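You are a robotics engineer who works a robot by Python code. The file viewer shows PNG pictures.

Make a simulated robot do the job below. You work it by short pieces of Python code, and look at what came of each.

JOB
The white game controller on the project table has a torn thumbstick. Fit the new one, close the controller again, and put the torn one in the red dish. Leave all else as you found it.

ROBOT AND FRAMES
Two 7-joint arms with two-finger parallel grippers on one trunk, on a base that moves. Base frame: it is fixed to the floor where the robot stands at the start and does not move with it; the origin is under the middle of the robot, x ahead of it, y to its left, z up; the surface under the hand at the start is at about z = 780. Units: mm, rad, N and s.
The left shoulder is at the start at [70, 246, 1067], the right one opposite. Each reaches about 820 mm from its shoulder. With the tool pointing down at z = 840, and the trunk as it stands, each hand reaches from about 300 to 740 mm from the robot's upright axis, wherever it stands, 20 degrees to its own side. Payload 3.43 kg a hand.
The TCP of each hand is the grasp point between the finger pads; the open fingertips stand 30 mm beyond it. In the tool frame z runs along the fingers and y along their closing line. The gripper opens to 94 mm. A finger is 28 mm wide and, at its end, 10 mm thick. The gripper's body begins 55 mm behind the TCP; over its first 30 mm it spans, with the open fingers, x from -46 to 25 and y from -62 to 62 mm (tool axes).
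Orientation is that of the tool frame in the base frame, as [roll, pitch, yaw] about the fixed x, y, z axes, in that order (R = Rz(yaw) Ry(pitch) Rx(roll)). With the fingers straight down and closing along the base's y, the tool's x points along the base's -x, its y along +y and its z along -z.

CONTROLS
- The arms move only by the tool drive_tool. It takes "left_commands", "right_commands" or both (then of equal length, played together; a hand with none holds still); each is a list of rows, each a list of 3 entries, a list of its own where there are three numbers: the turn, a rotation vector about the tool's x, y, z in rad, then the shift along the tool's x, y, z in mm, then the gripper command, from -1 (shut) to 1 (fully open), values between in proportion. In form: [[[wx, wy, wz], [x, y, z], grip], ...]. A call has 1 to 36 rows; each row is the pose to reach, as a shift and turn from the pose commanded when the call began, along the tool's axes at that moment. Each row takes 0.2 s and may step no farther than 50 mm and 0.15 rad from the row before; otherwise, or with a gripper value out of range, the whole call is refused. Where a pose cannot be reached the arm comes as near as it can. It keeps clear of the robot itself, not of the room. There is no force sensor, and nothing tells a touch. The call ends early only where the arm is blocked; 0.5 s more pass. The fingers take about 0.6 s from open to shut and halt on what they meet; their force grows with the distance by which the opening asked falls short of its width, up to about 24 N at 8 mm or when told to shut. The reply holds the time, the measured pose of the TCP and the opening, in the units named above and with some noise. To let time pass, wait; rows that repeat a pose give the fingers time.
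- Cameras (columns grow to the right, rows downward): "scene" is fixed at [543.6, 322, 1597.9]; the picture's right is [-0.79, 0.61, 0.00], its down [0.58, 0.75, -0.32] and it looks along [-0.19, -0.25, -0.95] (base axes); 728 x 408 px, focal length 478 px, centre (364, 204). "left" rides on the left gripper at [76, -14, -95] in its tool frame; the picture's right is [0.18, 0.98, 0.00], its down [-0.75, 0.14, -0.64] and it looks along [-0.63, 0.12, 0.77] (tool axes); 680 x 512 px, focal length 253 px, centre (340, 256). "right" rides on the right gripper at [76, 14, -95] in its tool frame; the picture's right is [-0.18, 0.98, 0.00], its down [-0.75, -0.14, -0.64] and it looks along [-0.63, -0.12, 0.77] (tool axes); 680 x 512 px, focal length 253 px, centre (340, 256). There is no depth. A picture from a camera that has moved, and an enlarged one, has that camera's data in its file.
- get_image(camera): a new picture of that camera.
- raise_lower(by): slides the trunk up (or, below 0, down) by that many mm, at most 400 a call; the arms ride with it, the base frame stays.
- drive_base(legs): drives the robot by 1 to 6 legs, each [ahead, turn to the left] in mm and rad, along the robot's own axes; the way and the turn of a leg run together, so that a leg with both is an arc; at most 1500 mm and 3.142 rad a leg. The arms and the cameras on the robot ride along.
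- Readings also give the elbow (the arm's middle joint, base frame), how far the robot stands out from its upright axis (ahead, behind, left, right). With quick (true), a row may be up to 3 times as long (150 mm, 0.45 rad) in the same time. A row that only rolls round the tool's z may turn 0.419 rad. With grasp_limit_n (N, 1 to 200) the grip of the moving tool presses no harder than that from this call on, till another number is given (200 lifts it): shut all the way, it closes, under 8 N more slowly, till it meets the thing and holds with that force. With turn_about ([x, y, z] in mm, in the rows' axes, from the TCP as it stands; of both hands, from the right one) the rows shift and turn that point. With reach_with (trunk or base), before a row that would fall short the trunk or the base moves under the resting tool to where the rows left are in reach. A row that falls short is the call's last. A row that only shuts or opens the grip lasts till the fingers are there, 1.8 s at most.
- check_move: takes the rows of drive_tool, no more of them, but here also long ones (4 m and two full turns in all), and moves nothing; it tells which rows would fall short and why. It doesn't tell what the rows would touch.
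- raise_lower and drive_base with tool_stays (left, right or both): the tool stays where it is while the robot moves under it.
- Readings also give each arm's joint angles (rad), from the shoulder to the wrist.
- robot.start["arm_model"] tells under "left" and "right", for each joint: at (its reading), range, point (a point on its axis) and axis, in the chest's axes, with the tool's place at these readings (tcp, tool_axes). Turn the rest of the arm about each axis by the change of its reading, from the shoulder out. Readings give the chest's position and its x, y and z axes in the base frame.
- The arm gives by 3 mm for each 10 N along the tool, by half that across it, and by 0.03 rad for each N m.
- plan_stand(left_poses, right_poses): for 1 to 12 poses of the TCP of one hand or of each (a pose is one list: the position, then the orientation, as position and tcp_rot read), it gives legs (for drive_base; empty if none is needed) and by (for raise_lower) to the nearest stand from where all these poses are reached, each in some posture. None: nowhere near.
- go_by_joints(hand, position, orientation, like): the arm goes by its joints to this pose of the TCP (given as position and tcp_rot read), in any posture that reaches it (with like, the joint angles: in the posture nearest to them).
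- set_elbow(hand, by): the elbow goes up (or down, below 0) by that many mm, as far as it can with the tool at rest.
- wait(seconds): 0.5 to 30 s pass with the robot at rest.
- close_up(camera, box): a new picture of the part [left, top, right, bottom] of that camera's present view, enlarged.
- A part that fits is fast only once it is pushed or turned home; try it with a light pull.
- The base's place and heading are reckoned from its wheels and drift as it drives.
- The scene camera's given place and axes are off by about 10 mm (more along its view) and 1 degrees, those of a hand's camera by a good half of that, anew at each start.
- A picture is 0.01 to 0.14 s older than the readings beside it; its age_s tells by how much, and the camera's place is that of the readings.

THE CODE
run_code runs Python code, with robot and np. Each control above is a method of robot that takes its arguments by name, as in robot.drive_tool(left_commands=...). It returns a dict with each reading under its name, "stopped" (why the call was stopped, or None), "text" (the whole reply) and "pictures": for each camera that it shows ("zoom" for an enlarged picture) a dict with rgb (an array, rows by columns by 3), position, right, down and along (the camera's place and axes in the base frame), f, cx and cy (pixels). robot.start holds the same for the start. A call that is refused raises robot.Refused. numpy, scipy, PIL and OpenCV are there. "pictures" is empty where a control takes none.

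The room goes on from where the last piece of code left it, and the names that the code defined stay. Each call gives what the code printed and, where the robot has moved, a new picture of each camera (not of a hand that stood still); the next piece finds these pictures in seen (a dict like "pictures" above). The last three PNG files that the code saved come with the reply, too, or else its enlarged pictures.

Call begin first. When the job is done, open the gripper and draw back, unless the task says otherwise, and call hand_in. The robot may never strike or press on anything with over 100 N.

Request:
begin()

```text
The code runs in /workdir/runs/start0.
time: 0.0
left_position: [401.6, 337.6, 1011.0]
left_tcp_rot: [-3.141, 0.001, -3.14]
left_grip_width: 94.0
left_joint angles: [2.955, -0.328, -0.456, 2.087, 0.778, -1.255, -0.29]
left_elbow: [147.3, 168.8, 1334.0]
right_position: [355.8, -46.8, 1025.9]
right_tcp_rot: [3.141, -0.001, -3.14]
right_grip_width: 93.8
right_joint angles: [2.957, 0.152, 0.73, 2.047, 0.08, -1.26, 1.192]
right_elbow: [144.7, -271.3, 1346.5]
trunk travel left (down, up): [-647.0, 193.0]
robot x, y, heading: [1.2, 1.3, -0.002]
stands out: [452.0, 272.0, 400.0, 342.0]
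chest position: [0.8, -0.6, 1070.9]
chest axes: [[1.0, 0.0, -0.0001], [0.0, 1.0, 0.0], [0.0001, 0.0, 1.0]]
at 0 s; pictures: scene, right, left
```

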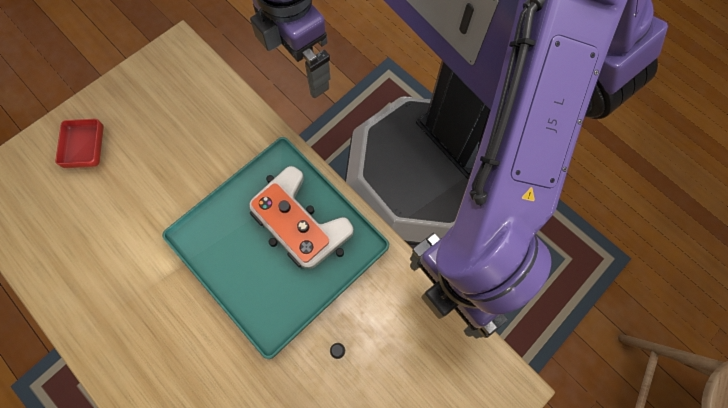

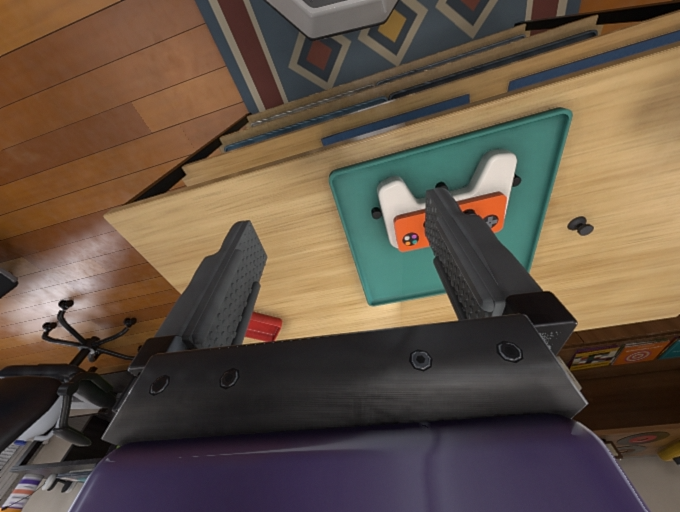

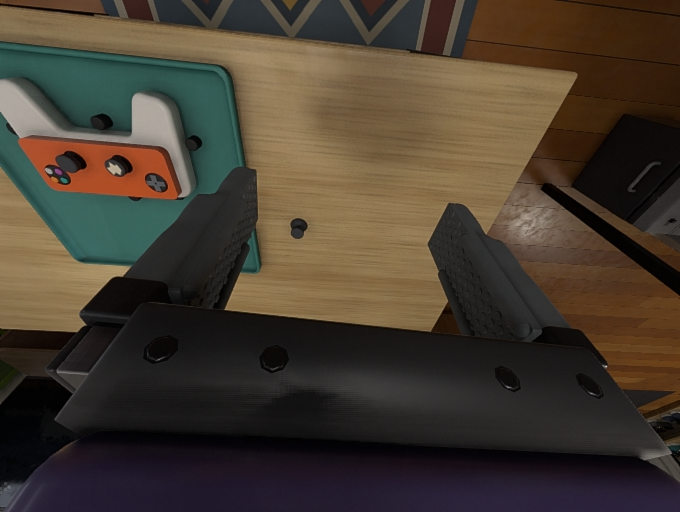

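```python
import time
print(robot.start.keys())
print(robot.start['text'])
for k,p in robot.start['pictures'].items():
    print(k,{a:b for a,b in p.items() if a!='rgb'})
print(robot.start['arm_model'])
r1=robot.close_up(camera='scene',box=[235,155,365,280])
r2=robot.close_up(camera='left',box=[0,70,220,235])
r3=robot.close_up(camera='scene',box=[310,325,365,375])
print(r1['text'])
```

```text
dict_keys(['stopped', 'text', 'time', 'left_position', 'left_tcp_rot', 'left_grip_width', 'left_joint angles', 'left_elbow', 'right_position', 'right_tcp_rot', 'right_grip_width', 'right_joint angles', 'right_elbow', 'trunk travel left (down, up)', 'robot x, y, heading', 'stands out', 'chest position', 'chest axes', 'pictures', 'arm_model'])
time: 0.0
left_position: [401.6, 337.6, 1011.0]
left_tcp_rot: [-3.141, 0.001, -3.14]
left_grip_width: 94.0
left_joint angles: [2.955, -0.328, -0.456, 2.087, 0.778, -1.255, -0.29]
left_elbow: [147.3, 168.8, 1334.0]
right_position: [355.8, -46.8, 1025.9]
right_tcp_rot: [3.141, -0.001, -3.14]
right_grip_width: 93.8
right_joint angles: [2.957, 0.152, 0.73, 2.047, 0.08, -1.26, 1.192]
right_elbow: [144.7, -271.3, 1346.5]
trunk travel left (down, up): [-647.0, 193.0]
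robot x, y, heading: [1.2, 1.3, -0.002]
stands out: [452.0, 272.0, 400.0, 342.0]
chest position: [0.8, -0.6, 1070.9]
chest axes: [[1.0, 0.0, -0.0001], [0.0, 1.0, 0.0], [0.0001, 0.0, 1.0]]
scene {'position': array([ 543.6,  322. , 1597.9]), 'right': array([-0.7929,  0.6094,  0.    ]), 'down': array([ 0.5777,  0.7516, -0.3184]), 'along': array([-0.194 , -0.2524, -0.948 ]), 'f': 478.4, 'cx': 364.0, 'cy': 204.0, 'age_s': 0.044}
right {'position': array([ 280.1,  -30.4, 1119.8]), 'right': array([0.1834, 0.983 , 0.0013]), 'down': array([ 0.7543, -0.1417,  0.6411]), 'along': array([ 0.6304, -0.1165, -0.7675]), 'f': 253.1, 'cx': 340.0, 'cy': 256.0, 'age_s': 0.038}
left {'position': array([ 325.3,  324.3, 1107.1]), 'right': array([-1.844e-01,  9.828e-01,  2.000e-04]), 'down': array([0.754 , 0.1412, 0.6416]), 'along': array([ 0.6306,  0.1185, -0.7671]), 'f': 253.1, 'cx': 340.0, 'cy': 256.0, 'age_s': 0.039}
{'left': {'at': [2.95572, -0.32725, -0.45605, 2.08706, 0.77789, -1.25524, -0.28955], 'range': [[-1.15192, 2.96706], [-0.40143, 2.56563], [-2.56563, 2.56563], [0.03491, 2.51327], [-2.86234, 2.86234], [-2.86234, 2.86234], [-3.00197, 3.00197]], 'point': [[69.9, 177.0, -3.9], [69.9, 246.2, -3.9], [85.1, 218.3, 76.9], [147.5, 165.5, 264.7], [240.6, 219.1, 236.7], [400.7, 337.7, 126.9], [400.7, 337.7, 71.9]], 'axis': [[0.0, -1.0, 0.0], [-0.9828, 0.0, 0.1848], [-0.1749, 0.3215, -0.9306], [-0.3795, 0.8501, 0.3651], [-0.7037, -0.5214, 0.4826], [0.2471, -0.83, 0.5], [-0.0002, -0.0002, 1.0]], 'slides': [False, False, False, False, False, False, False], 'tcp': [400.7, 337.8, -63.1], 'tool_axes': [[-1.0, 0.0, -0.0002], [0.0, 1.0, 0.0002], [0.0002, 0.0002, -1.0]]}, 'right': {'at': [2.95676, 0.15202, 0.73025, 2.04692, 0.08046, -1.2603, 1.19171], 'range': [[-1.15192, 2.96706], [-0.40143, 2.56563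], [-2.56563, 2.56563], [0.03491, 2.51327], [-2.86234, 2.86234], [-2.86234, 2.86234], [-3.00197, 3.00197]], 'point': [[69.9, -177.1, -3.9], [69.9, -246.3, -3.9], [85.7, -259.5, 80.5], [144.8, -270.6, 276.3], [222.3, -195.5, 250.1], [355.1, -46.4, 141.3], [355.1, -46.4, 86.3]], 'axis': [[0.0, -1.0, 0.0], [0.983, 0.0, -0.1837], [0.1816, -0.1515, 0.9716], [-0.635, 0.7364, 0.2335], [0.5841, 0.6555, -0.4787], [0.805, -0.3194, -0.4999], [0.0005, 0.0004, -1.0]], 'slides': [False, False, False, False, False, False, False], 'tcp': [355.2, -46.4, -48.7], 'tool_axes': [[-1.0, -0.0012, -0.0005], [-0.0012, 1.0, 0.0004], [0.0005, 0.0004, -1.0]]}}
3.26 times; it has an f, cx and cy of its own
at 0 s; pictures: 002_zoom.png, 003_zoom.png, 004_zoom.png
```

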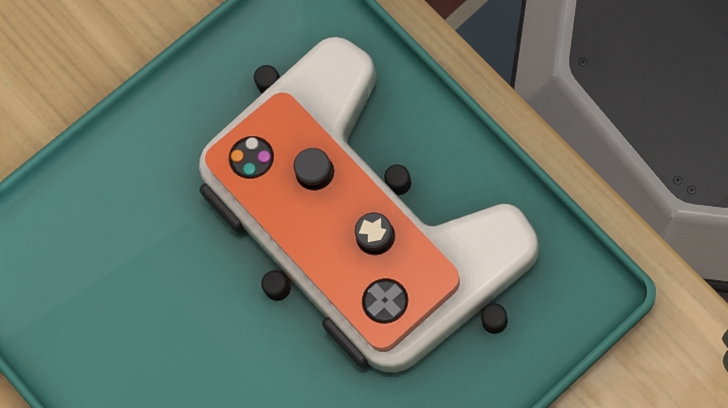

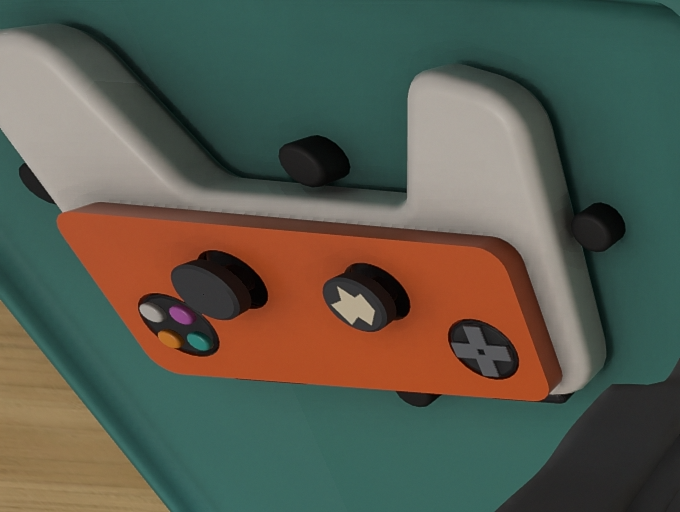

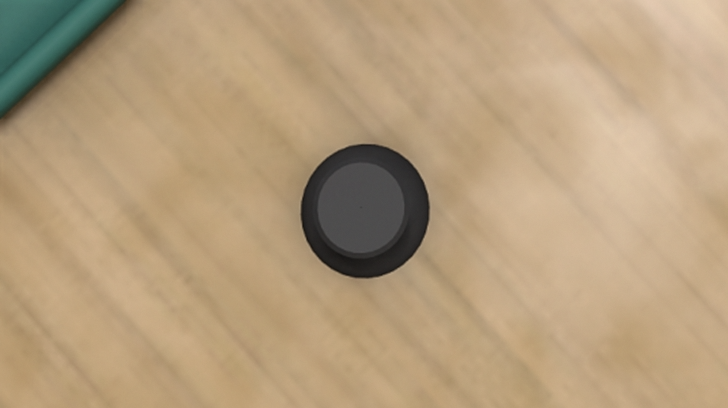

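```python
from scipy.spatial.transform import Rotation as Rot
from PIL import Image, ImageDraw
import cv2
np.set_printoptions(precision=2,suppress=True,linewidth=150)
def ray(p,u,v):
    d=np.array(p['along'])+(u-p['cx'])/p['f']*np.array(p['right'])+(v-p['cy'])/p['f']*np.array(p['down'])
    return np.array(p['position'],float),d/np.linalg.norm(d)
def onz(p,u,v,z):
    o,d=ray(p,u,v); return o+d*(z-o[2])/d[2]
def proj(p,X):
    d=np.array(X,float)-p['position']; w=d@p['along']
    return np.stack([p['cx']+p['f']*(d@p['right'])/w,p['cy']+p['f']*(d@p['down'])/w],-1)
def tri(obs):
    A=np.zeros((3,3));b=np.zeros(3);rs=[]
    for p,u,v in obs:
        o,d=ray(p,u,v);M=np.eye(3)-np.outer(d,d);A+=M;b+=M@o;rs.append((o,M))
    X=np.linalg.solve(A,b)
    return X,np.array([np.linalg.norm(M@(X-o)) for o,M in rs])
S0=robot.start['pictures']
zs=r1['pictures']['zoom'];zl=r2['pictures']['zoom'];zn=r3['pictures']['zoom']
print('torn',tri([(zs,373,230),(zl,353,303)]))
print('good',tri([(zs,312,166),(zl,205,292)]))
print('dpad',tri([(zs,385,300),(zl,481,351)]))
print('purple',tri([(zs,264,156),(zl,181,314)]))
print('new',tri([(zn,361,207),(S0['left'],297,232),(S0['right'],587,229)]))
print('dish',onz(S0['scene'],80,143,800))
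for uv in [(283,137),(390,245),(269,359),(163,235)]: print('tray',onz(S0['scene'],*uv,790))
for uv in [(183,20),(555,393)]: print('table',onz(S0['scene'],*uv,780))
print(tri([(S0['scene'],555,393),(S0['left'],577,73)]))
print(tri([(S0['scene'],183,20),(S0['right'],104,214)]))
```

```text
torn (array([488.53,  76.86, 803.21]), array([0.17, 0.17]))
good (array([492.92,  28.02, 807.56]), array([1.92, 1.92]))
dpad (array([506.17, 110.65, 791.6 ]), array([2.18, 2.18]))
purple (array([509.86,   4.05, 797.7 ]), array([1.64, 1.64]))
new (array([557.58, 291.93, 797.03]), array([14.99, 12.65,  6.6 ]))
dish [ 722.14 -302.32  800.  ]
tray [417.81 -90.12 790.  ]
tray [388.21 193.71 790.  ]
tray [659.37 222.16 790.  ]
tray [690.87 -61.45 790.  ]
table [ 428.47 -442.9   780.  ]
table [328.55 541.24 780.  ]
(array([319.71, 540.73, 809.42]), array([17.14, 17.14]))
(array([ 424.63, -473.63,  741.07]), array([4.32, 4.32]))
at 0 s; pictures: none, as the robot has not moved
```

```python
def Rm(rpy): return Rot.from_euler('xyz',rpy).as_matrix()
def rpy(R): return Rot.from_matrix(R).as_euler('xyz')
RD=np.diag([-1.,1,-1])
def Rz(a): return Rot.from_euler('z',a,degrees=True).as_matrix()
def Ry(a): return Rot.from_euler('y',a,degrees=True).as_matrix()
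def Rx(a): return Rot.from_euler('x',a,degrees=True).as_matrix()
CMD={h:[np.array(robot.start[h+'_position'],float),Rm(robot.start[h+'_tcp_rot']),1.0] for h in ('left','right')}
LAST=[robot.start]
def meas(h,r=None):
    r=r or LAST[0]; return np.array(r[h+'_position'],float),Rm(r[h+'_tcp_rot'])
def g_of(w): return float(np.clip(w/94*2-1,-1,1))
def rows_for(h,wps,step=25,astep=0.1):
    p0,R0,g0=CMD[h]; rows=[]; p,R,g=p0,R0,g0
    for (p1,R1,g1) in wps:
        p1=p if p1 is None else np.array(p1,float); R1=R if R1 is None else R1; g1=g if g1 is None else g1
        rv=Rot.from_matrix(R.T@R1).as_rotvec()
        n=int(max(1,np.ceil(np.linalg.norm(p1-p)/step),np.ceil(np.linalg.norm(rv)/astep)))
        for i in range(1,n+1):
            pi=p+(p1-p)*i/n; Ri=R@Rot.from_rotvec(rv*i/n).as_matrix()
            rows.append([Rot.from_matrix(R0.T@Ri).as_rotvec().tolist(),(R0.T@(pi-p0)).tolist(),float(g1)])
        p,R,g=p1,R1,g1
    return rows,[p,R,g]
def rep(h,r):
    p,R=meas(h,r)
    print(h,'t',r['time'],'pos',p,'err',p-CMD[h][0],'rot err deg',np.degrees(Rot.from_matrix(R@CMD[h][1].T).as_rotvec()),'w',r[h+'_grip_width'],'stopped',r['stopped'])
def path(h,wps,step=25,astep=0.1,quiet=False,**kw):
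    rows,end=rows_for(h,wps,step,astep)
    assert len(rows)<=36,len(rows)
    r=robot.drive_tool(**{h+'_commands':rows},**kw)
    LAST[0]=r; CMD[h]=end
    if not quiet or r['stopped']: rep(h,r)
    if r['stopped']:
        print(r['text']); CMD[h][0],CMD[h][1]=meas(h,r); raise RuntimeError('stopped')
    return r
def mv(h,p=None,R=None,g=None,**kw): return path(h,[(p,R,g)],**kw)
def chk(h,wps):
    rows,end=rows_for(h,wps,200,0.5)
    r=robot.check_move(**{h+'_commands':rows}); print(r['text']); return r
VIEWS={}
def snap(name,h,box=None):
    r=robot.close_up(camera=h,box=box) if box is not None else robot.get_image(camera=h)
    p=r['pictures']['zoom'] if 'zoom' in r['pictures'] else r['pictures'][h]
    p=dict(p); p['cam']=h
    if h!='scene': p['tp'],p['tR']=meas(h); p['cp'],p['cR']=CMD[h][0].copy(),CMD[h][1].copy()
    VIEWS[name]=p; return p
def boxat(h,X,half):
    p=robot.get_image(camera=h)['pictures'][h]
    u,v=proj(p,X); H,W=p['rgb'].shape[:2]; hh=half*H/W
    u=np.clip(u,half,W-half); v=np.clip(v,hh,H-hh)
    return [float(u-half),float(v-hh),float(u+half),float(v+hh)]
def save(p,name): Image.fromarray(np.asarray(p['rgb'] if isinstance(p,dict) else p).astype(np.uint8)).save(name)
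r=mv('right',[380,-200,1025],RD)
r=mv('left',[480,70,930],RD)
print(r['text'])
a=snap('L1','left',boxat('left',[492,55,805],120)); save(a,'a.png')
```

```text
right t 2.9 pos [ 379.9 -199.5 1023.2] err [-0.1  0.5 -1.8] rot err deg [0.03 0.06 0.09] w 93.8 stopped None
left t 4.5 pos [ 404.8  326.8 1005.8] err [-75.2 256.8  75.8] rot err deg [-0.03 -0.06  0.09] w 94.0 stopped None
time: 4.5
left_position: [404.8, 326.8, 1005.8]
left_tcp_rot: [-3.141, 0.001, -3.14]
left_grip_width: 94.0
left_joint angles: [2.953, -0.34, -0.424, 2.093, 0.789, -1.243, -0.272]
left_elbow: [146.1, 160.8, 1335.1]
left hand out of reach, approached as far as the arm can: row 1 (row 1: the arm would meet the robot's body; short by 13.0 mm and 0.0 rad)
right_position: [379.8, -199.0, 1023.1]
right_tcp_rot: [3.141, -0.001, -3.14]
right_grip_width: 93.8
right_joint angles: [2.962, 0.677, 0.518, 2.176, -0.286, -1.487, 1.218]
right_elbow: [136.8, -416.1, 1292.4]
left joints allow a turn about the tool's z of: [2.618, 0.0]
trunk travel left (down, up): [-647.0, 193.0]
robot x, y, heading: [1.2, 1.3, -0.002]
stands out: [455.0, 272.0, 389.0, 493.0]
chest position: [0.8, -0.8, 1070.7]
chest axes: [[1.0, 0.0, -0.0001], [0.0, 1.0, 0.0001], [0.0001, -0.0001, 1.0]]
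at 5 s; pictures: scene, right, left, a.png
```

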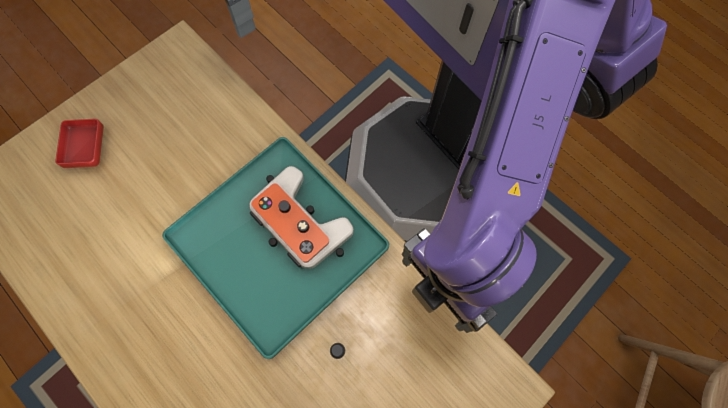

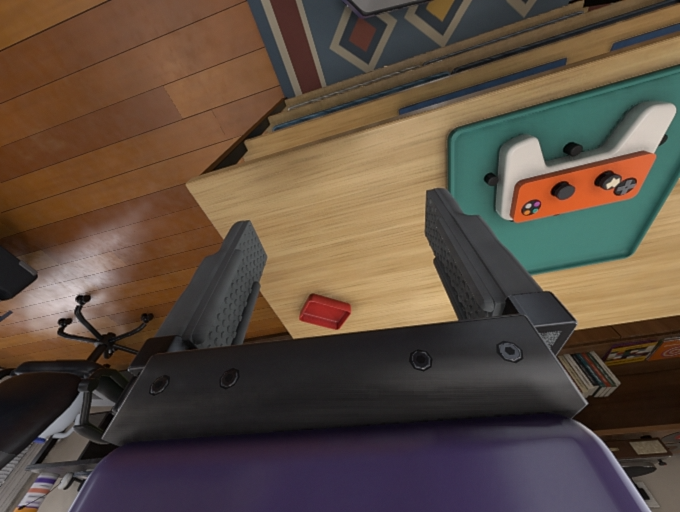

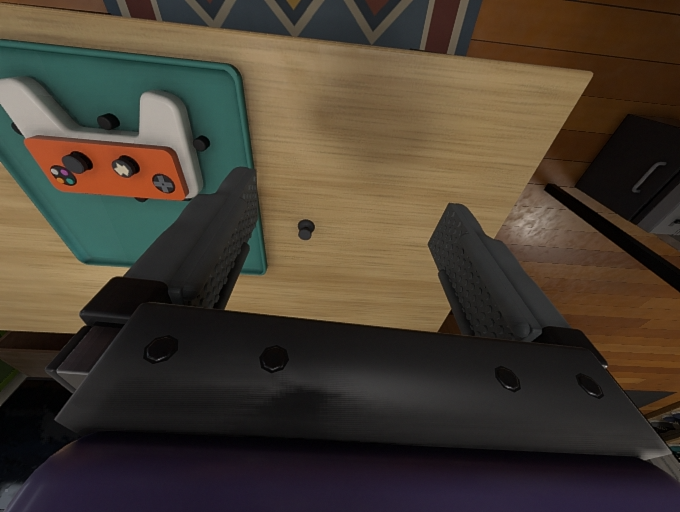

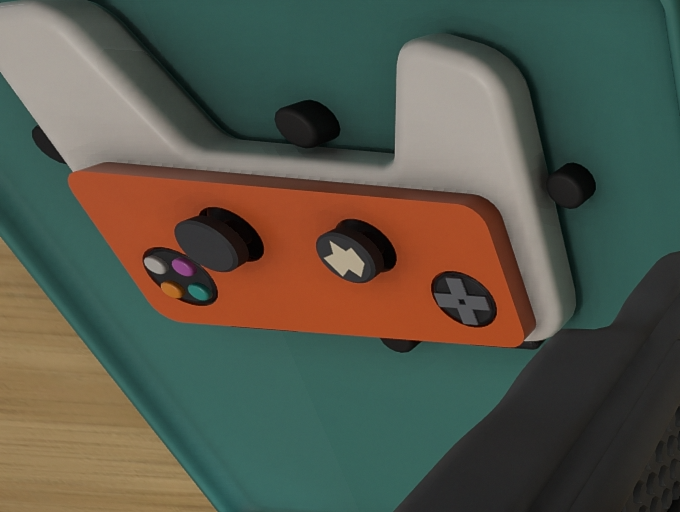

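```python
def sync(h):
    p,R=meas(h); CMD[h][0]=p; CMD[h][1]=R
def path(h,wps,step=25,astep=0.1,quiet=False,**kw):
    rows,end=rows_for(h,wps,step,astep)
    assert len(rows)<=36,len(rows)
    r=robot.drive_tool(**{h+'_commands':rows},**kw)
    LAST[0]=r; CMD[h]=end
    bad=r['stopped'] or 'out of reach' in r['text'] or 'short by' in r['text']
    if not quiet or bad: rep(h,r)
    if bad:
        print(r['text']); sync(h); raise RuntimeError('stopped')
    return r
sync('left')
chk('left',[([480,70,930],RD,None)])
chk('left',[([480,330,930],RD,None),([480,70,930],RD,None)])
print(robot.plan_stand(left_poses=[[490,77,830,np.pi,0,np.pi],[560,285,815,np.pi,0,np.pi],[490,77,930,np.pi,0,np.pi]],right_poses=[[495,50,830,np.pi,0,np.pi/2],[720,-300,850,np.pi,0,np.pi]]))
```

```text
left hand would fall short: row 1, 2 (row 1: the arm would meet the robot's body; short by 127.0 mm and 0.0 rad; another posture of the arm reaches the last pose; with reach_with the robot looks for a place from which the rows are in reach)
every row is in reach
{'stopped': None, 'text': 'legs: [[0.0, -0.785], [106.1, 0.0], [0.0, 1.047]]\nby: 0.0', 'legs': [[0.0, -0.785], [106.1, 0.0], [0.0, 1.047]], 'by': 0.0, 'pictures': {}}
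at 5 s; pictures: scene
```

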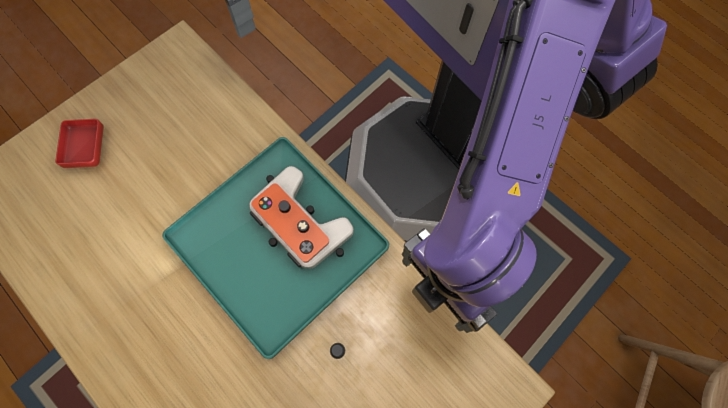

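```python
r=mv('left',[500,300,900],RD)
print(r['left_joint angles'],r['left_elbow'])
a=snap('N1','left',boxat('left',[560,285,790],57)); save(a,'a.png')
b=snap('N1c','left'); 
```

```text
left t 6.3 pos [500.7 298.9 901.4] err [ 0.7 -1.1  1.4] rot err deg [-0.03  0.06  0.09] w 94.0 stopped None
[2.559, -0.195, -0.284, 1.81, 0.689, -0.99, -0.168] [252.8, 197.6, 1290.4]
at 6 s; pictures: scene, left, a.png
```

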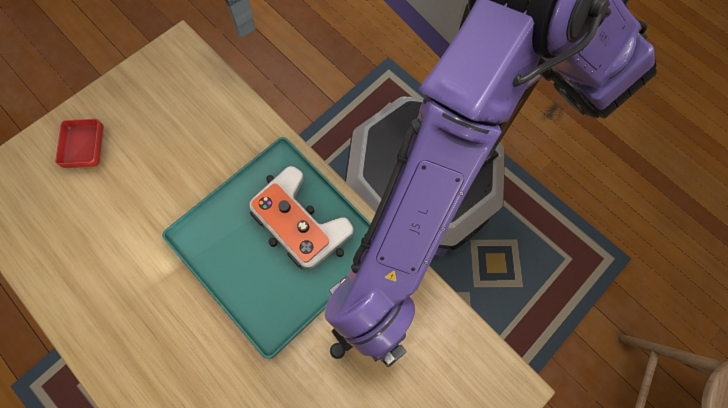

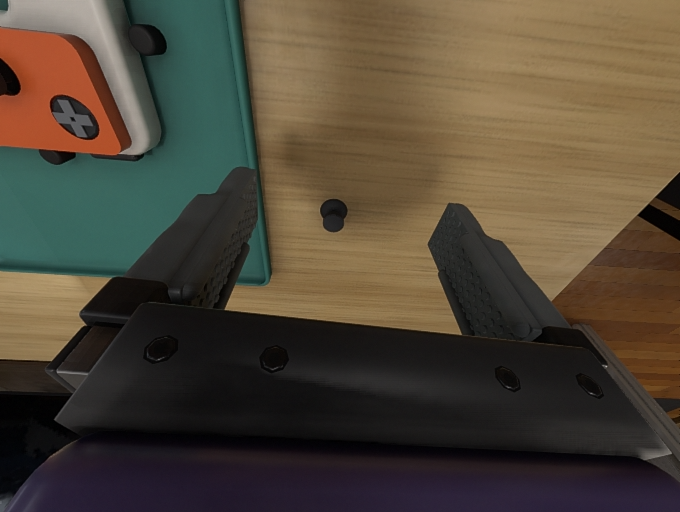

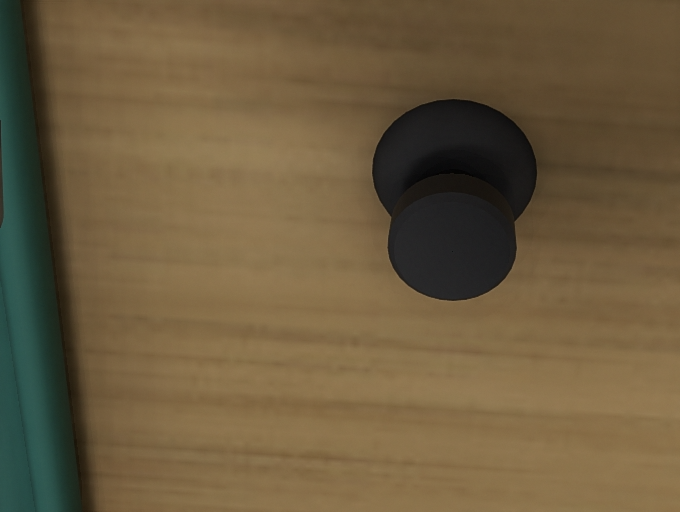

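```python
r=mv('left',[480,70,900],RD)
print(r['left_joint angles'],r['left_elbow'])
a=snap('L2','left',boxat('left',[492,55,805],150)); save(a,'a.png'); snap('L2f','left')
r=mv('left',[420,70,880],RD)
print(r['left_joint angles'],r['left_elbow'])
a=snap('L3','left',boxat('left',[492,55,805],130)); save(a,'b.png'); snap('L3f','left')
```

```text
left t 8.9 pos [478.1  71.1 902. ] err [-1.9  1.1  2. ] rot err deg [ 0.09 -0.06  0.09] w 94.0 stopped None
[2.608, -0.199, 0.358, 1.759, 0.225, -0.953, 0.679] [236.5, 179.5, 1294.0]
left t 10.1 pos [419.   69.3 879.6] err [-1.  -0.7 -0.4] rot err deg [-0.03 -0.11  0.09] w 94.0 stopped None
[2.695, -0.175, 0.44, 1.995, 0.134, -0.78, 0.726] [216.1, 181.9, 1311.7]
at 10 s; pictures: scene, left, a.png, b.png
```

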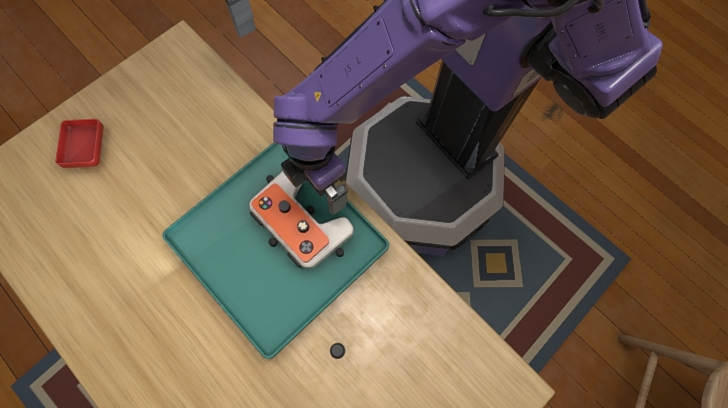

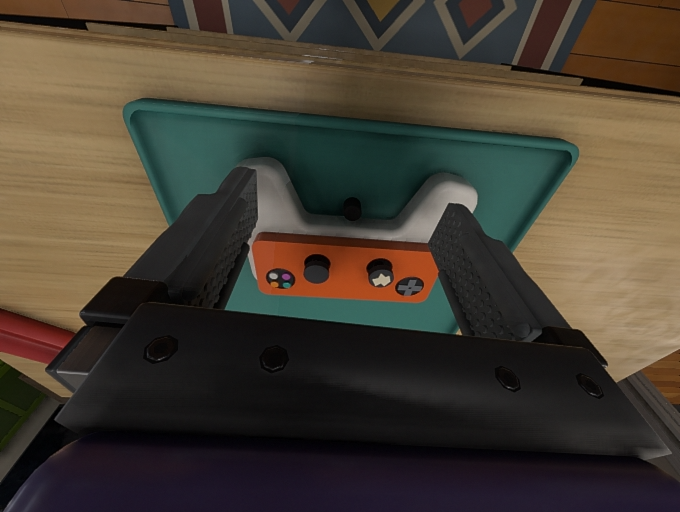

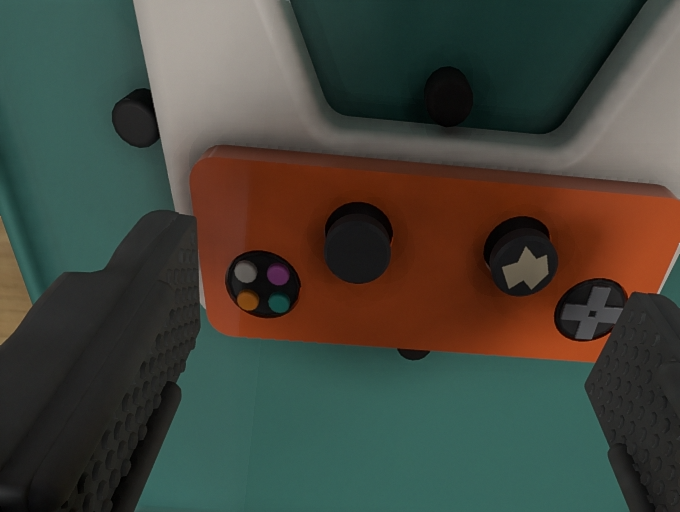

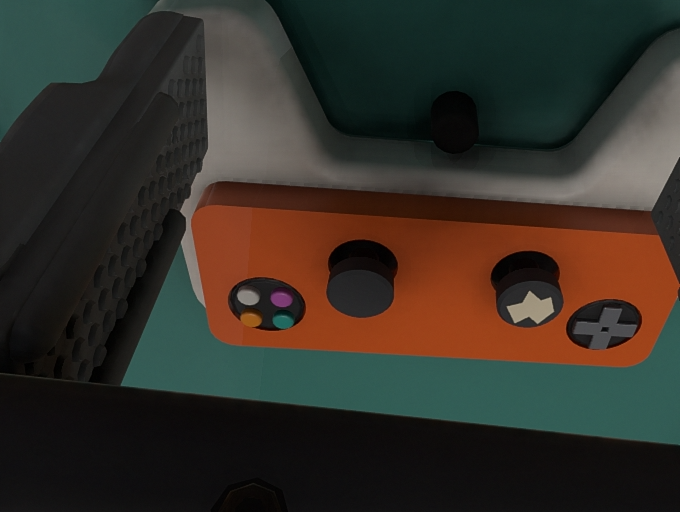

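```python
C0=np.array([495,55,810.])
def view(h,name,yaw,back,z,side=0,pitch=0,half=140,T=C0):
    Rw=Rz(yaw); p=np.array([T[0],T[1],z])+Rw@np.array([-back,side,0])
    r=mv(h,p,Rw@Ry(pitch)@RD,astep=0.14,step=35)
    LAST[0]=robot.wait(seconds=0.5)
    a=snap(name,h,boxat(h,T,half)); return a
mv('left',[440,70,910])
ims=[]
ims.append(view('left','L4',-50,30,910))
ims.append(view('left','L5',-90,20,900))
ims.append(view('left','L6',-20,-20,915,half=170))
ims.append(view('left','L7',45,30,910))
save(np.vstack([np.hstack([ims[0]['rgb'],ims[1]['rgb']]),np.hstack([ims[2]['rgb'],ims[3]['rgb']])]),'a.png')
print(LAST[0]['text'])
```

```text
left t 11.0 pos [438.2  70.3 910.7] err [-1.8  0.3  0.7] rot err deg [-0.03 -0.06  0.09] w 94.0 stopped None
left t 12.9 pos [475.3  78.2 911.2] err [-0.42  0.22  1.2 ] rot err deg [ 0.06  0.47 -0.17] w 94.0 stopped None
left t 15.0 pos [494.3  73.7 900.9] err [-0.7 -1.3  0.9] rot err deg [ 0.11  0.21 -0.1 ] w 94.0 stopped None
left t 17.9 pos [513.   48.5 914.5] err [-0.79  0.34 -0.5 ] rot err deg [-0.04  0.32 -0.14] w 94.0 stopped None
left t 20.8 pos [471.9  33.4 910.5] err [-1.89 -0.39  0.5 ] rot err deg [0.19 0.11 0.07] w 94.0 stopped None
time: 21.3
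left_position: [471.7, 33.3, 910.5]
left_tcp_rot: [3.137, 0.003, -2.359]
left_grip_width: 94.0
left_joint angles: [2.599, -0.213, 0.45, 1.705, 0.183, -1.011, 1.602]
left_elbow: [237.2, 173.8, 1295.3]
right_position: [379.4, -198.6, 1024.2]
right_tcp_rot: [3.141, -0.001, -3.14]
right_grip_width: 93.8
right_joint angles: [2.962, 0.677, 0.518, 2.176, -0.286, -1.485, 1.218]
right_elbow: [135.6, -413.9, 1296.0]
trunk travel left (down, up): [-647.0, 193.0]
robot x, y, heading: [1.2, 1.3, -0.002]
stands out: [533.0, 272.0, 311.0, 493.0]
chest position: [0.8, -0.9, 1070.7]
chest axes: [[1.0, 0.0, -0.0001], [0.0, 1.0, 0.0002], [0.0001, -0.0002, 1.0]]
at 21 s; pictures: scene, left, a.png
```

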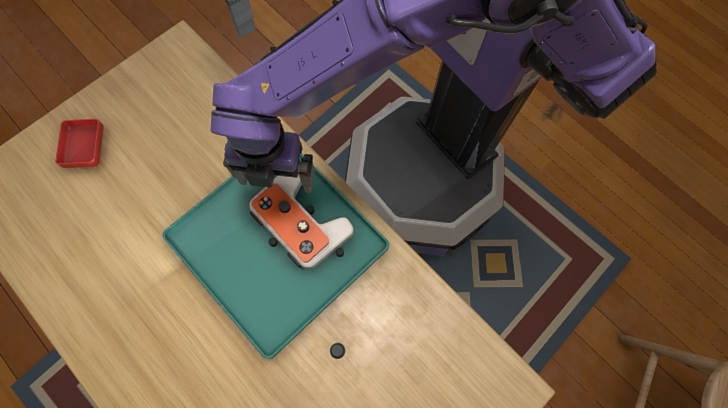

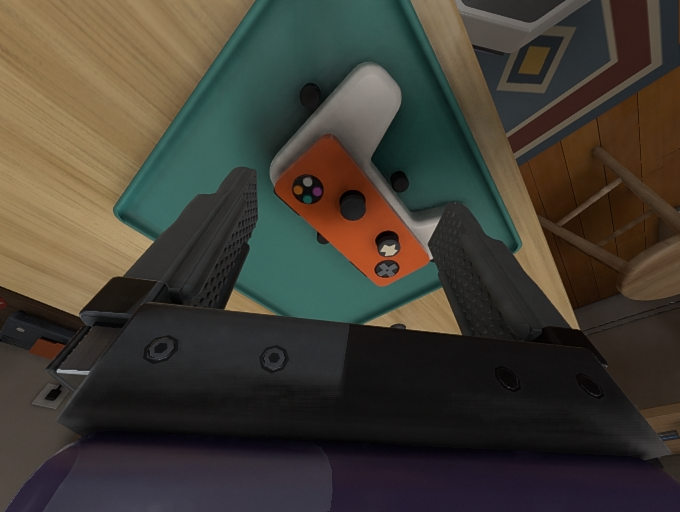

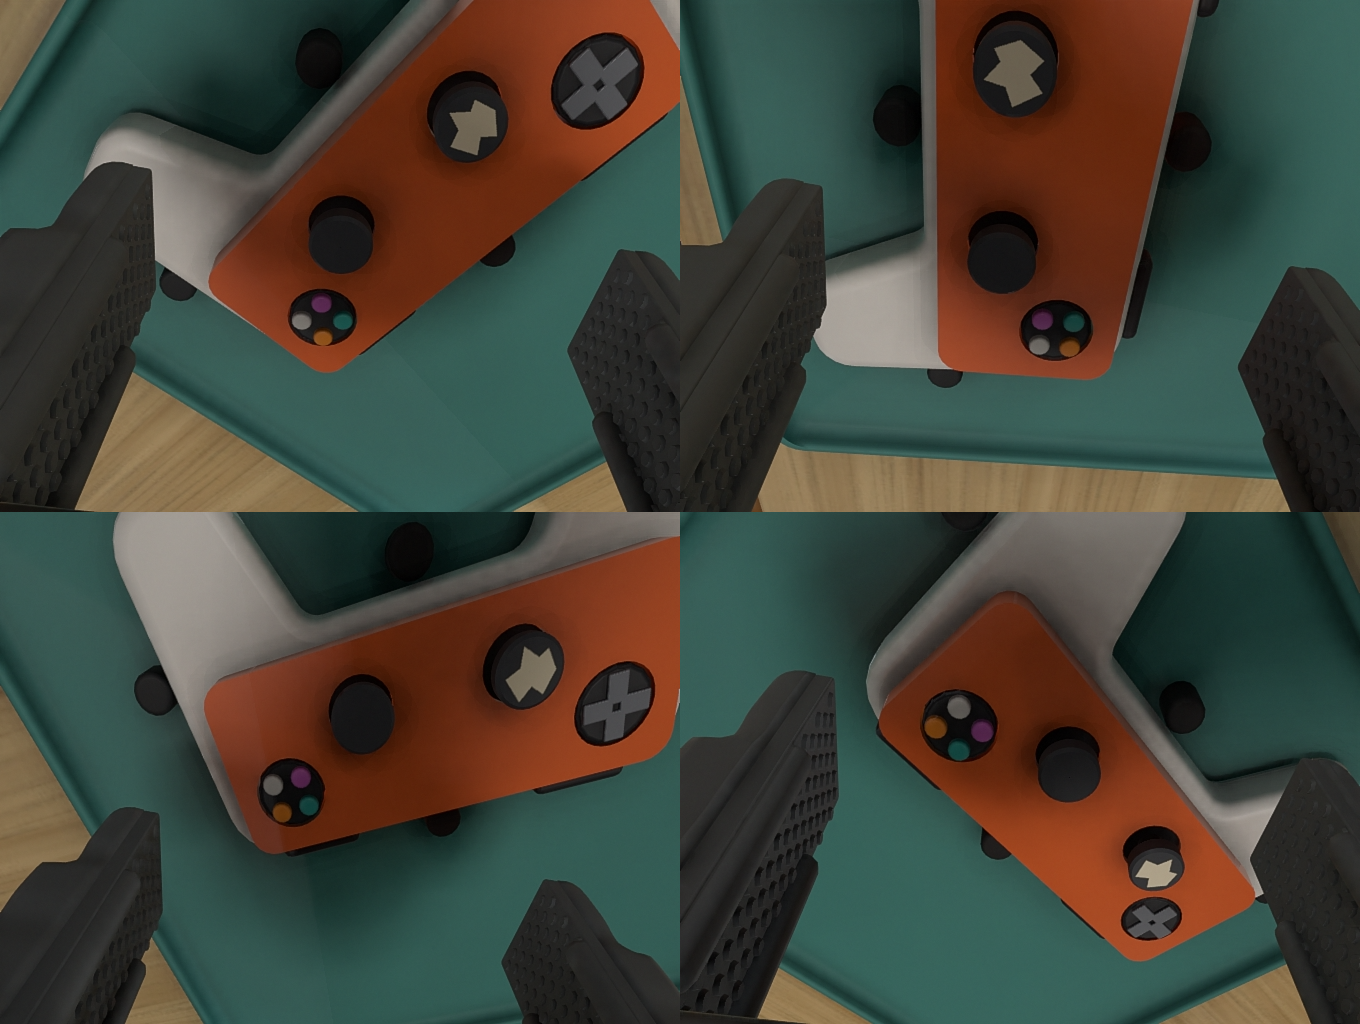

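```python
from scipy.optimize import least_squares
from scipy import ndimage as ndi
def refine(p,u,v,rad=60,tol=0.45,erode=0):
    im=cv2.GaussianBlur(p['rgb'].astype(np.float32),(0,0),0.8); u,v=int(u),int(v)
    c=np.median(im[v-2:v+3,u-2:u+3].reshape(-1,3),0)
    d=np.linalg.norm(im-c,axis=2)/np.linalg.norm(c)
    m=d<tol; yy,xx=np.mgrid[:m.shape[0],:m.shape[1]]; m&=((xx-u)**2+(yy-v)**2<rad**2)
    lab,n=ndi.label(m); m=lab==lab[v,u]
    return xx[m].mean()+0.5,yy[m].mean()+0.5,m.sum()
OBS={'L1':dict(pu=(183,267),te=(200,293),og=(171,290),wh=(155,265),dp=(461,301),tear=(344,259)),
'L2':dict(pu=(279,274),te=(279,302),og=(247,300),wh=(245,271),dp=(592,314),tear=(526,270)),
'L3':dict(pu=(282,299),te=(283,321),og=(251,319),wh=(248,297),dp=(605,329),tear=(531,307)),
'L4':dict(pu=(321,304),te=(343,321),og=(323,338),wh=(301,321),dp=(599,85),tear=(473,128)),
'L5':dict(pu=(362,320),te=(394,322),og=(390,348),wh=(359,346),tear=(336,73)),
'L6':dict(pu=(301,265),te=(310,294),og=(282,301),wh=(273,274),dp=(616,195),tear=(532,162)),
'L7':dict(pu=(302,220),te=(279,238),og=(255,216),wh=(279,195),dp=(471,408),tear=(477,361))}
def refine_all(OBS):
    O={}
    for k,o in OBS.items():
        O[k]={}
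        for n,(u,v) in o.items():
            if n=='dp': a=refine(VIEWS[k],u,v,9,0.35)
            elif n=='tear': a=refine(VIEWS[k],u,v,60,0.35)
            elif n in('pu','te','og','wh'): a=refine(VIEWS[k],u,v,16,0.22)
            else: a=(u,v,0)
            O[k][n]=a[:2]
            if np.hypot(a[0]-u,a[1]-v)>2.5: print('moved',k,n,(u,v),a)
    return O
O=refine_all(OBS)
CAL={'left':np.zeros(6),'right':np.zeros(6)}
def corr(p,c=None):
    c=CAL[p['cam']] if c is None else c
    A=np.stack([p['right'],p['down'],p['along']],1).astype(float)
    A2=A@Rot.from_rotvec(c[3:6]).as_matrix()
    q=dict(p); q['position']=np.array(p['position'])+A@c[:3]; q['right'],q['down'],q['along']=A2.T
    return q
def BA(O,h,free_pose=True):
    ks=list(O); names=sorted({n for o in O.values() for n in o})
    X0=[tri([(corr(VIEWS[k]),*O[k][n]) for k in ks if n in O[k]])[0] for n in names]
    def res(x):
        c=x[:6];X=x[6:6+3*len(names)].reshape(-1,3);D=x[6+3*len(names):].reshape(-1,6);r=[]
        for i,k in enumerate(ks):
            q=corr(VIEWS[k],c+D[i])
            for n,uv in O[k].items(): r+=list((proj(q,X[names.index(n)])-uv)/0.7)
            r+=list(D[i][:3]/0.3)+list(D[i][3:]/0.002)
        r+=list(c[:3]/5)+list(c[3:]/0.012)
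        return np.array(r)
    s=least_squares(res,np.r_[CAL[h],np.ravel(X0),np.zeros(6*len(ks))],x_scale='jac')
    cov=np.linalg.inv(s.jac.T@s.jac); sd=np.sqrt(np.diag(cov))
    print('cost',s.cost,'n',len(s.fun)-len(s.x),'cal',s.x[:3],np.degrees(s.x[3:6]),'sd',sd[:3],np.degrees(sd[3:6]))
    X=dict(zip(names,s.x[6:6+3*len(names)].reshape(-1,3)))
    for i,n in enumerate(names): print(n,X[n],sd[6+3*i:9+3*i])
    D=s.x[6+3*len(names):].reshape(-1,6)
    for i,k in enumerate(ks): print(k,D[i][:3],np.degrees(D[i][3:]))
    return s.x[:6],X,dict(zip(ks,D))
c,XL,DL=BA(O,'left'); CAL['left']=c
```

```text
moved L1 og (171, 290) (np.float64(168.1876456876457), np.float64(295.04079254079255), np.int64(429))
moved L1 dp (461, 301) (np.float64(339.9936893566418), np.float64(255.99762166012718), np.int64(348142))
moved L3 og (251, 319) (np.float64(248.90656565656565), np.float64(324.3712121212121), np.int64(396))
moved L3 dp (605, 329) (np.float64(339.989349295985), np.float64(255.9970500881814), np.int64(348146))
moved L4 og (323, 338) (np.float64(323.1363636363636), np.float64(343.8582887700535), np.int64(374))
moved L5 og (390, 348) (np.float64(392.09779614325066), np.float64(353.1501377410468), np.int64(363))
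moved L7 dp (471, 408) (np.float64(472.0), np.float64(410.95454545454544), np.int64(44))
cost 43834.579375250905 n 64 cal [15.61 12.98 19.08] [-12.05 -10.16   2.15] sd [0.39 3.22 3.84] [0.18 0.17 0.16]
dp [502.75  97.67 896.51] [0.3  0.34 5.  ]
og [505.95  32.95 904.32] [0.29 0.26 5.  ]
pu [499.89  39.88 901.57] [0.27 0.26 5.  ]
te [506.51  39.93 902.7 ] [0.28 0.26 5.  ]
tear [494.23  89.91 900.36] [0.27 0.32 5.  ]
wh [499.27  33.   902.45] [0.28 0.26 5.  ]
L1 [-1.75 -0.17 -0.85] [ 0.07 -0.4   1.05]
L2 [-4.27  1.    3.16] [-0.07 -1.57 -1.08]
L3 [  5.25   1.1  -18.16] [-3.86  2.55  1.55]
L4 [-0.35  1.96 11.43] [-0.14 -0.04  0.96]
L5 [ 2.77 -0.26 -1.28] [-0.23  0.26  0.71]
L6 [ 0.32 -6.54 -2.75] [ 2.01 -0.51 -0.44]
L7 [-1.91  2.96  8.51] [ 1.9  -0.57 -2.69]
at 21 s; pictures: none, as the robot has not moved
```

```python
def refine_all(OBS):
    O={}
    for k,o in OBS.items():
        O[k]={}
        for n,(u,v) in o.items():
            if n=='og': continue
            if n=='tear': a=refine(VIEWS[k],u,v,60,0.35)
            elif n in('pu','te','wh'): a=refine(VIEWS[k],u,v,16,0.22)
            else: a=(u+.5,v+.5,0)
            if np.hypot(a[0]-u,a[1]-v)>3: print('moved',k,n,(u,v),a); a=(u+.5,v+.5)
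            O[k][n]=a[:2]
    return O
O=refine_all(OBS); CAL['left']=np.zeros(6)
c,XL,DL=BA(O,'left'); CAL['left']=c
```

```text
cost 14.555474214595487 n 53 cal [-4.53  6.77  5.44] [-1.21 -0.53  0.5 ] sd [0.6  3.25 3.85] [0.2  0.19 0.15]
dp [496.72 135.3  836.15] [0.43 0.45 5.02]
pu [500.08  34.35 836.97] [0.34 0.32 5.04]
te [510.03  35.17 836.93] [0.35 0.33 5.04]
tear [480.37 105.3  847.5 ] [0.35 0.38 5.02]
wh [500.97  24.43 836.92] [0.35 0.33 5.04]
L1 [0.04 0.01 0.03] [-0.02  0.04  0.03]
L2 [ 0.36 -0.01 -0.15] [0.03 0.16 0.  ]
L3 [-0.28  0.13  0.  ] [-0.06 -0.17 -0.02]
L4 [-0.26  0.09  0.22] [-0.02 -0.12  0.01]
L5 [ 0.05 -0.24 -0.17] [0.1  0.02 0.01]
L6 [-0.06  0.11  0.13] [-0.07 -0.02 -0.03]
L7 [ 0.13 -0.08 -0.04] [0.01 0.07 0.01]
at 21 s; pictures: none, as the robot has not moved
```

```python
CAMT={'left':(np.array([76,-14,-95.]),np.array([[0.18,0.98,0],[-0.75,0.14,-0.64],[-0.63,0.12,0.77]]).T),
'right':(np.array([76,14,-95.]),np.array([[-0.18,0.98,0],[-0.75,-0.14,-0.64],[-0.63,-0.12,0.77]]).T)}
def lookpose(h,T,R,dist,uv=(340,200)):
    c,A=CAMT[h]; d=A@np.array([(uv[0]-340)/253,(uv[1]-256)/253,1]); d/=np.linalg.norm(d)
    return np.array(T)-R@(c+d*dist)
def lowest(p,R):
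    pts=[[x,y,30] for x in(-14,14) for y in(-57,57)]+[[x,y,z] for x in(-46,25) for y in(-62,62) for z in (-55,-85)]+[[100,y,-95] for y in (-40,40)]
    return (p+np.array(pts)@R.T)[:,2].min()
C0=np.array([490,80,840.])
poses={'L8':Rz(0)@Ry(30)@RD,'L9':Rz(0)@Ry(-25)@RD,'L10':Rx(-28)@RD,'L11':Rz(-20)@Rx(20)@RD}
pp={}
for k,R in poses.items():
    pp[k]=lookpose('left',C0,R,215,(345,215)); print(k,pp[k],lowest(pp[k],R))
chk('left',[([470,70,940],RD,None)]+[(pp[k],poses[k],None) for k in poses])
```

```text
L8 [508.23  69.3  933.3 ] 900.3238418866388
L9 [424.03  69.3  908.45] 875.3473330762077
L10 [459.14 112.77 924.42] 871.1681527077698
L11 [447.04  52.21 920.84] 873.1540667218317
every row is in reach
at 21 s; pictures: scene
```

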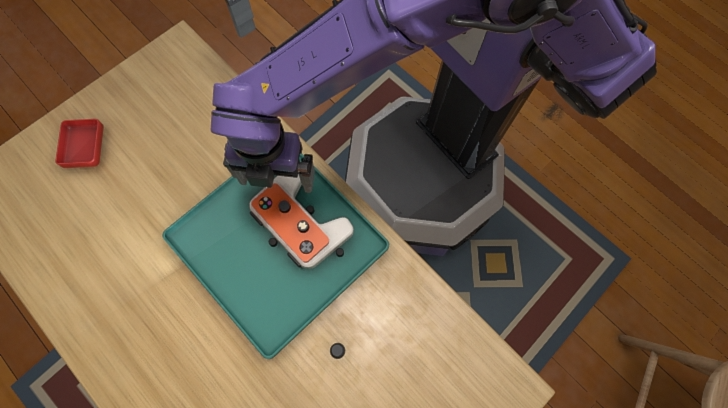

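```python
mv('left',[470,70,940],RD,astep=0.14)
ims=[]
for k,R in poses.items():
    mv('left',pp[k],R,astep=0.12); LAST[0]=robot.wait(seconds=0.5)
    ims.append(snap(k,'left',boxat('left',C0,115)))
def quad(ims,name='a.png'):
    ims=[i['rgb'] if isinstance(i,dict) else i for i in ims]
    while len(ims)%2: ims.append(np.zeros_like(ims[0]))
    save(np.vstack([np.hstack(ims[i:i+2]) for i in range(0,len(ims),2)]),name)
quad(ims)
for k in poses: print(k,{n:proj(corr(VIEWS[k]),X).round(0).tolist() for n,X in XL.items()})
```

```text
left t 23.0 pos [469.3  69.3 941.1] err [-0.7 -0.7  1.1] rot err deg [ 0.09 -0.17 -0.03] w 94.0 stopped None
left t 24.6 pos [506.   69.1 936.5] err [-2.23 -0.2   3.2 ] rot err deg [ 0.18  0.02 -0.42] w 94.0 stopped None
left t 27.3 pos [423.4  70.5 908. ] err [-0.63  1.2  -0.45] rot err deg [-0.03  0.25  0.02] w 94.0 stopped None
left t 29.6 pos [457.8 112.2 925.1] err [-1.34 -0.57  0.68] rot err deg [ 0.06  0.11 -0.09] w 94.0 stopped None
left t 32.3 pos [446.   53.7 922.2] err [-1.04  1.49  1.36] rot err deg [ 0.07  0.1  -0.09] w 94.0 stopped None
L8 {'dp': [541.0, 263.0], 'pu': [195.0, 224.0], 'te': [194.0, 260.0], 'tear': [463.0, 190.0], 'wh': [158.0, 222.0]}
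L9 {'dp': [543.0, 244.0], 'pu': [198.0, 199.0], 'te': [200.0, 220.0], 'tear': [462.0, 227.0], 'wh': [162.0, 195.0]}
L10 {'dp': [546.0, 304.0], 'pu': [228.0, 183.0], 'te': [227.0, 212.0], 'tear': [446.0, 225.0], 'wh': [201.0, 174.0]}
L11 {'dp': [532.0, 163.0], 'pu': [214.0, 288.0], 'te': [226.0, 312.0], 'tear': [456.0, 165.0], 'wh': [182.0, 302.0]}
at 33 s; pictures: scene, left, a.png
```

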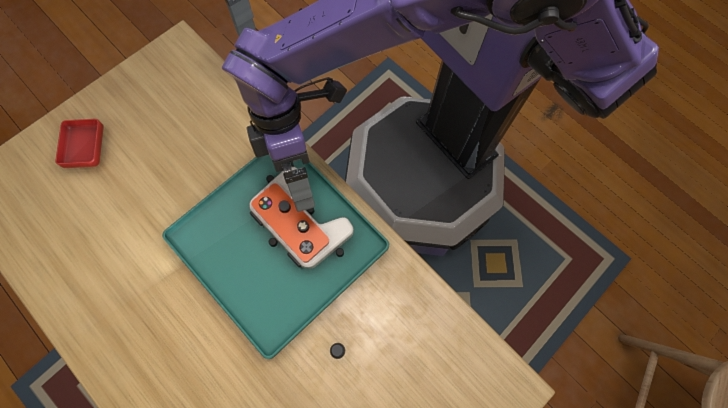

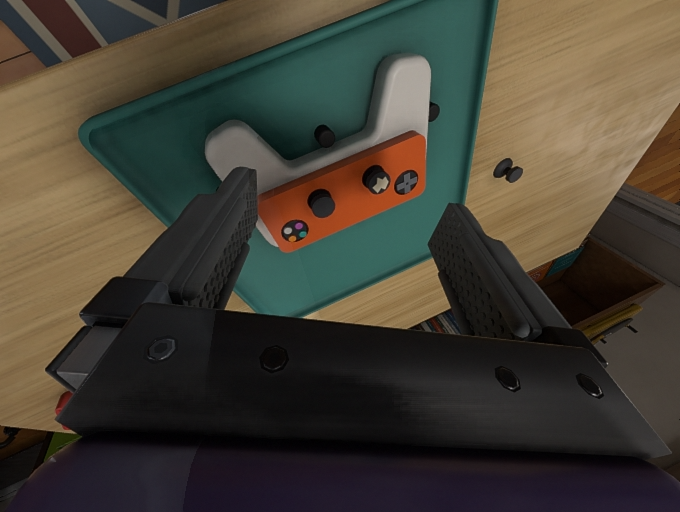

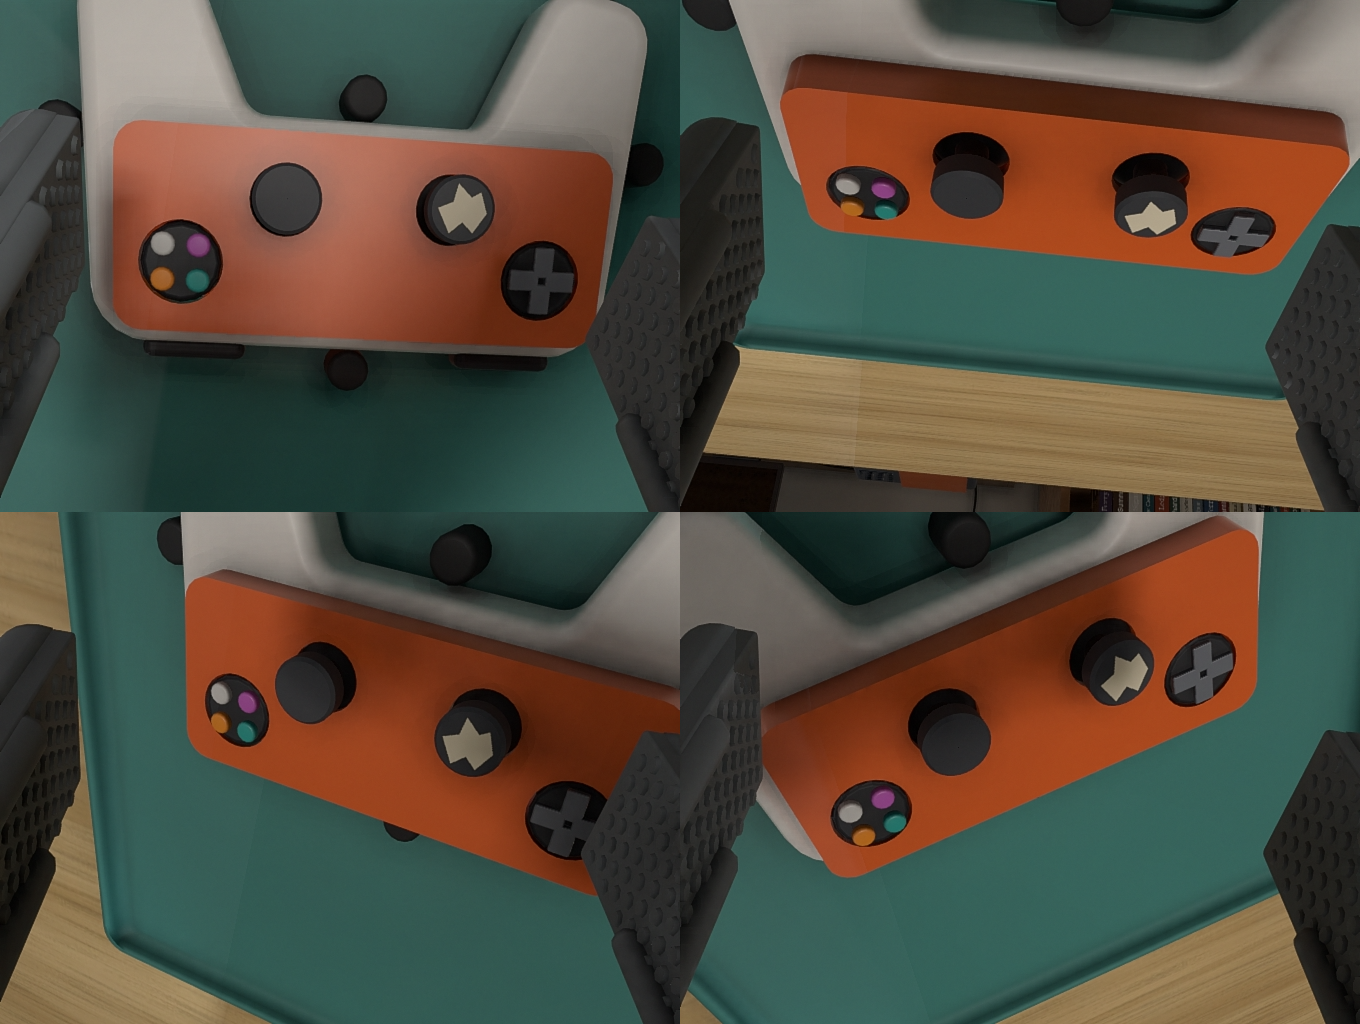

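```python
OBS.update({'L8':dict(pu=(198,244),te=(197,281),wh=(162,243),dp=(541,281),tear=(462,210)),
'L9':dict(pu=(203,190),te=(206,212),wh=(167,186),dp=(553,237),tear=(471,219)),
'L10':dict(pu=(247,190),te=(246,220),wh=(219,180),dp=(567,312),tear=(468,233)),
'L11':dict(pu=(203,287),te=(215,311),wh=(170,300),dp=(522,162),tear=(445,164))})
O=refine_all(OBS)
c,XL,DL=BA(O,'left'); CAL['left']=c
```

```text
cost 27.069492636028894 n 93 cal [-4.91  0.55 12.74] [-1.01 -0.41  0.43] sd [0.52 0.66 0.74] [0.16 0.15 0.14]
dp [496.19 135.89 826.1 ] [0.36 0.38 0.64]
pu [500.    34.74 826.49] [0.3  0.29 0.62]
te [509.99  35.57 826.39] [0.31 0.29 0.62]
tear [479.99 105.83 837.4 ] [0.3  0.32 0.6 ]
wh [500.93  24.81 826.41] [0.31 0.29 0.62]
L1 [0.08 0.03 0.07] [-0.03  0.1   0.04]
L2 [ 0.57  0.08 -0.1 ] [-0.02  0.26  0.03]
L3 [-0.12  0.18 -0.04] [-0.09 -0.08  0.01]
L4 [-0.17  0.09  0.26] [-0.03 -0.08 -0.  ]
L5 [ 0.02 -0.26 -0.18] [ 0.11  0.03 -0.01]
L6 [0.14 0.22 0.24] [-0.14  0.06 -0.01]
L7 [ 0.25  0.11 -0.06] [-0.1   0.14  0.04]
L8 [-0.31 -0.11 -0.01] [ 0.05 -0.18  0.01]
L9 [-0.23 -0.25 -0.07] [ 0.13 -0.13 -0.04]
L10 [-0.19 -0.12 -0.09] [ 0.09 -0.11  0.  ]
L11 [-0.07  0.03  0.01] [-0.01 -0.01 -0.05]
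at 33 s; pictures: none, as the robot has not moved
```

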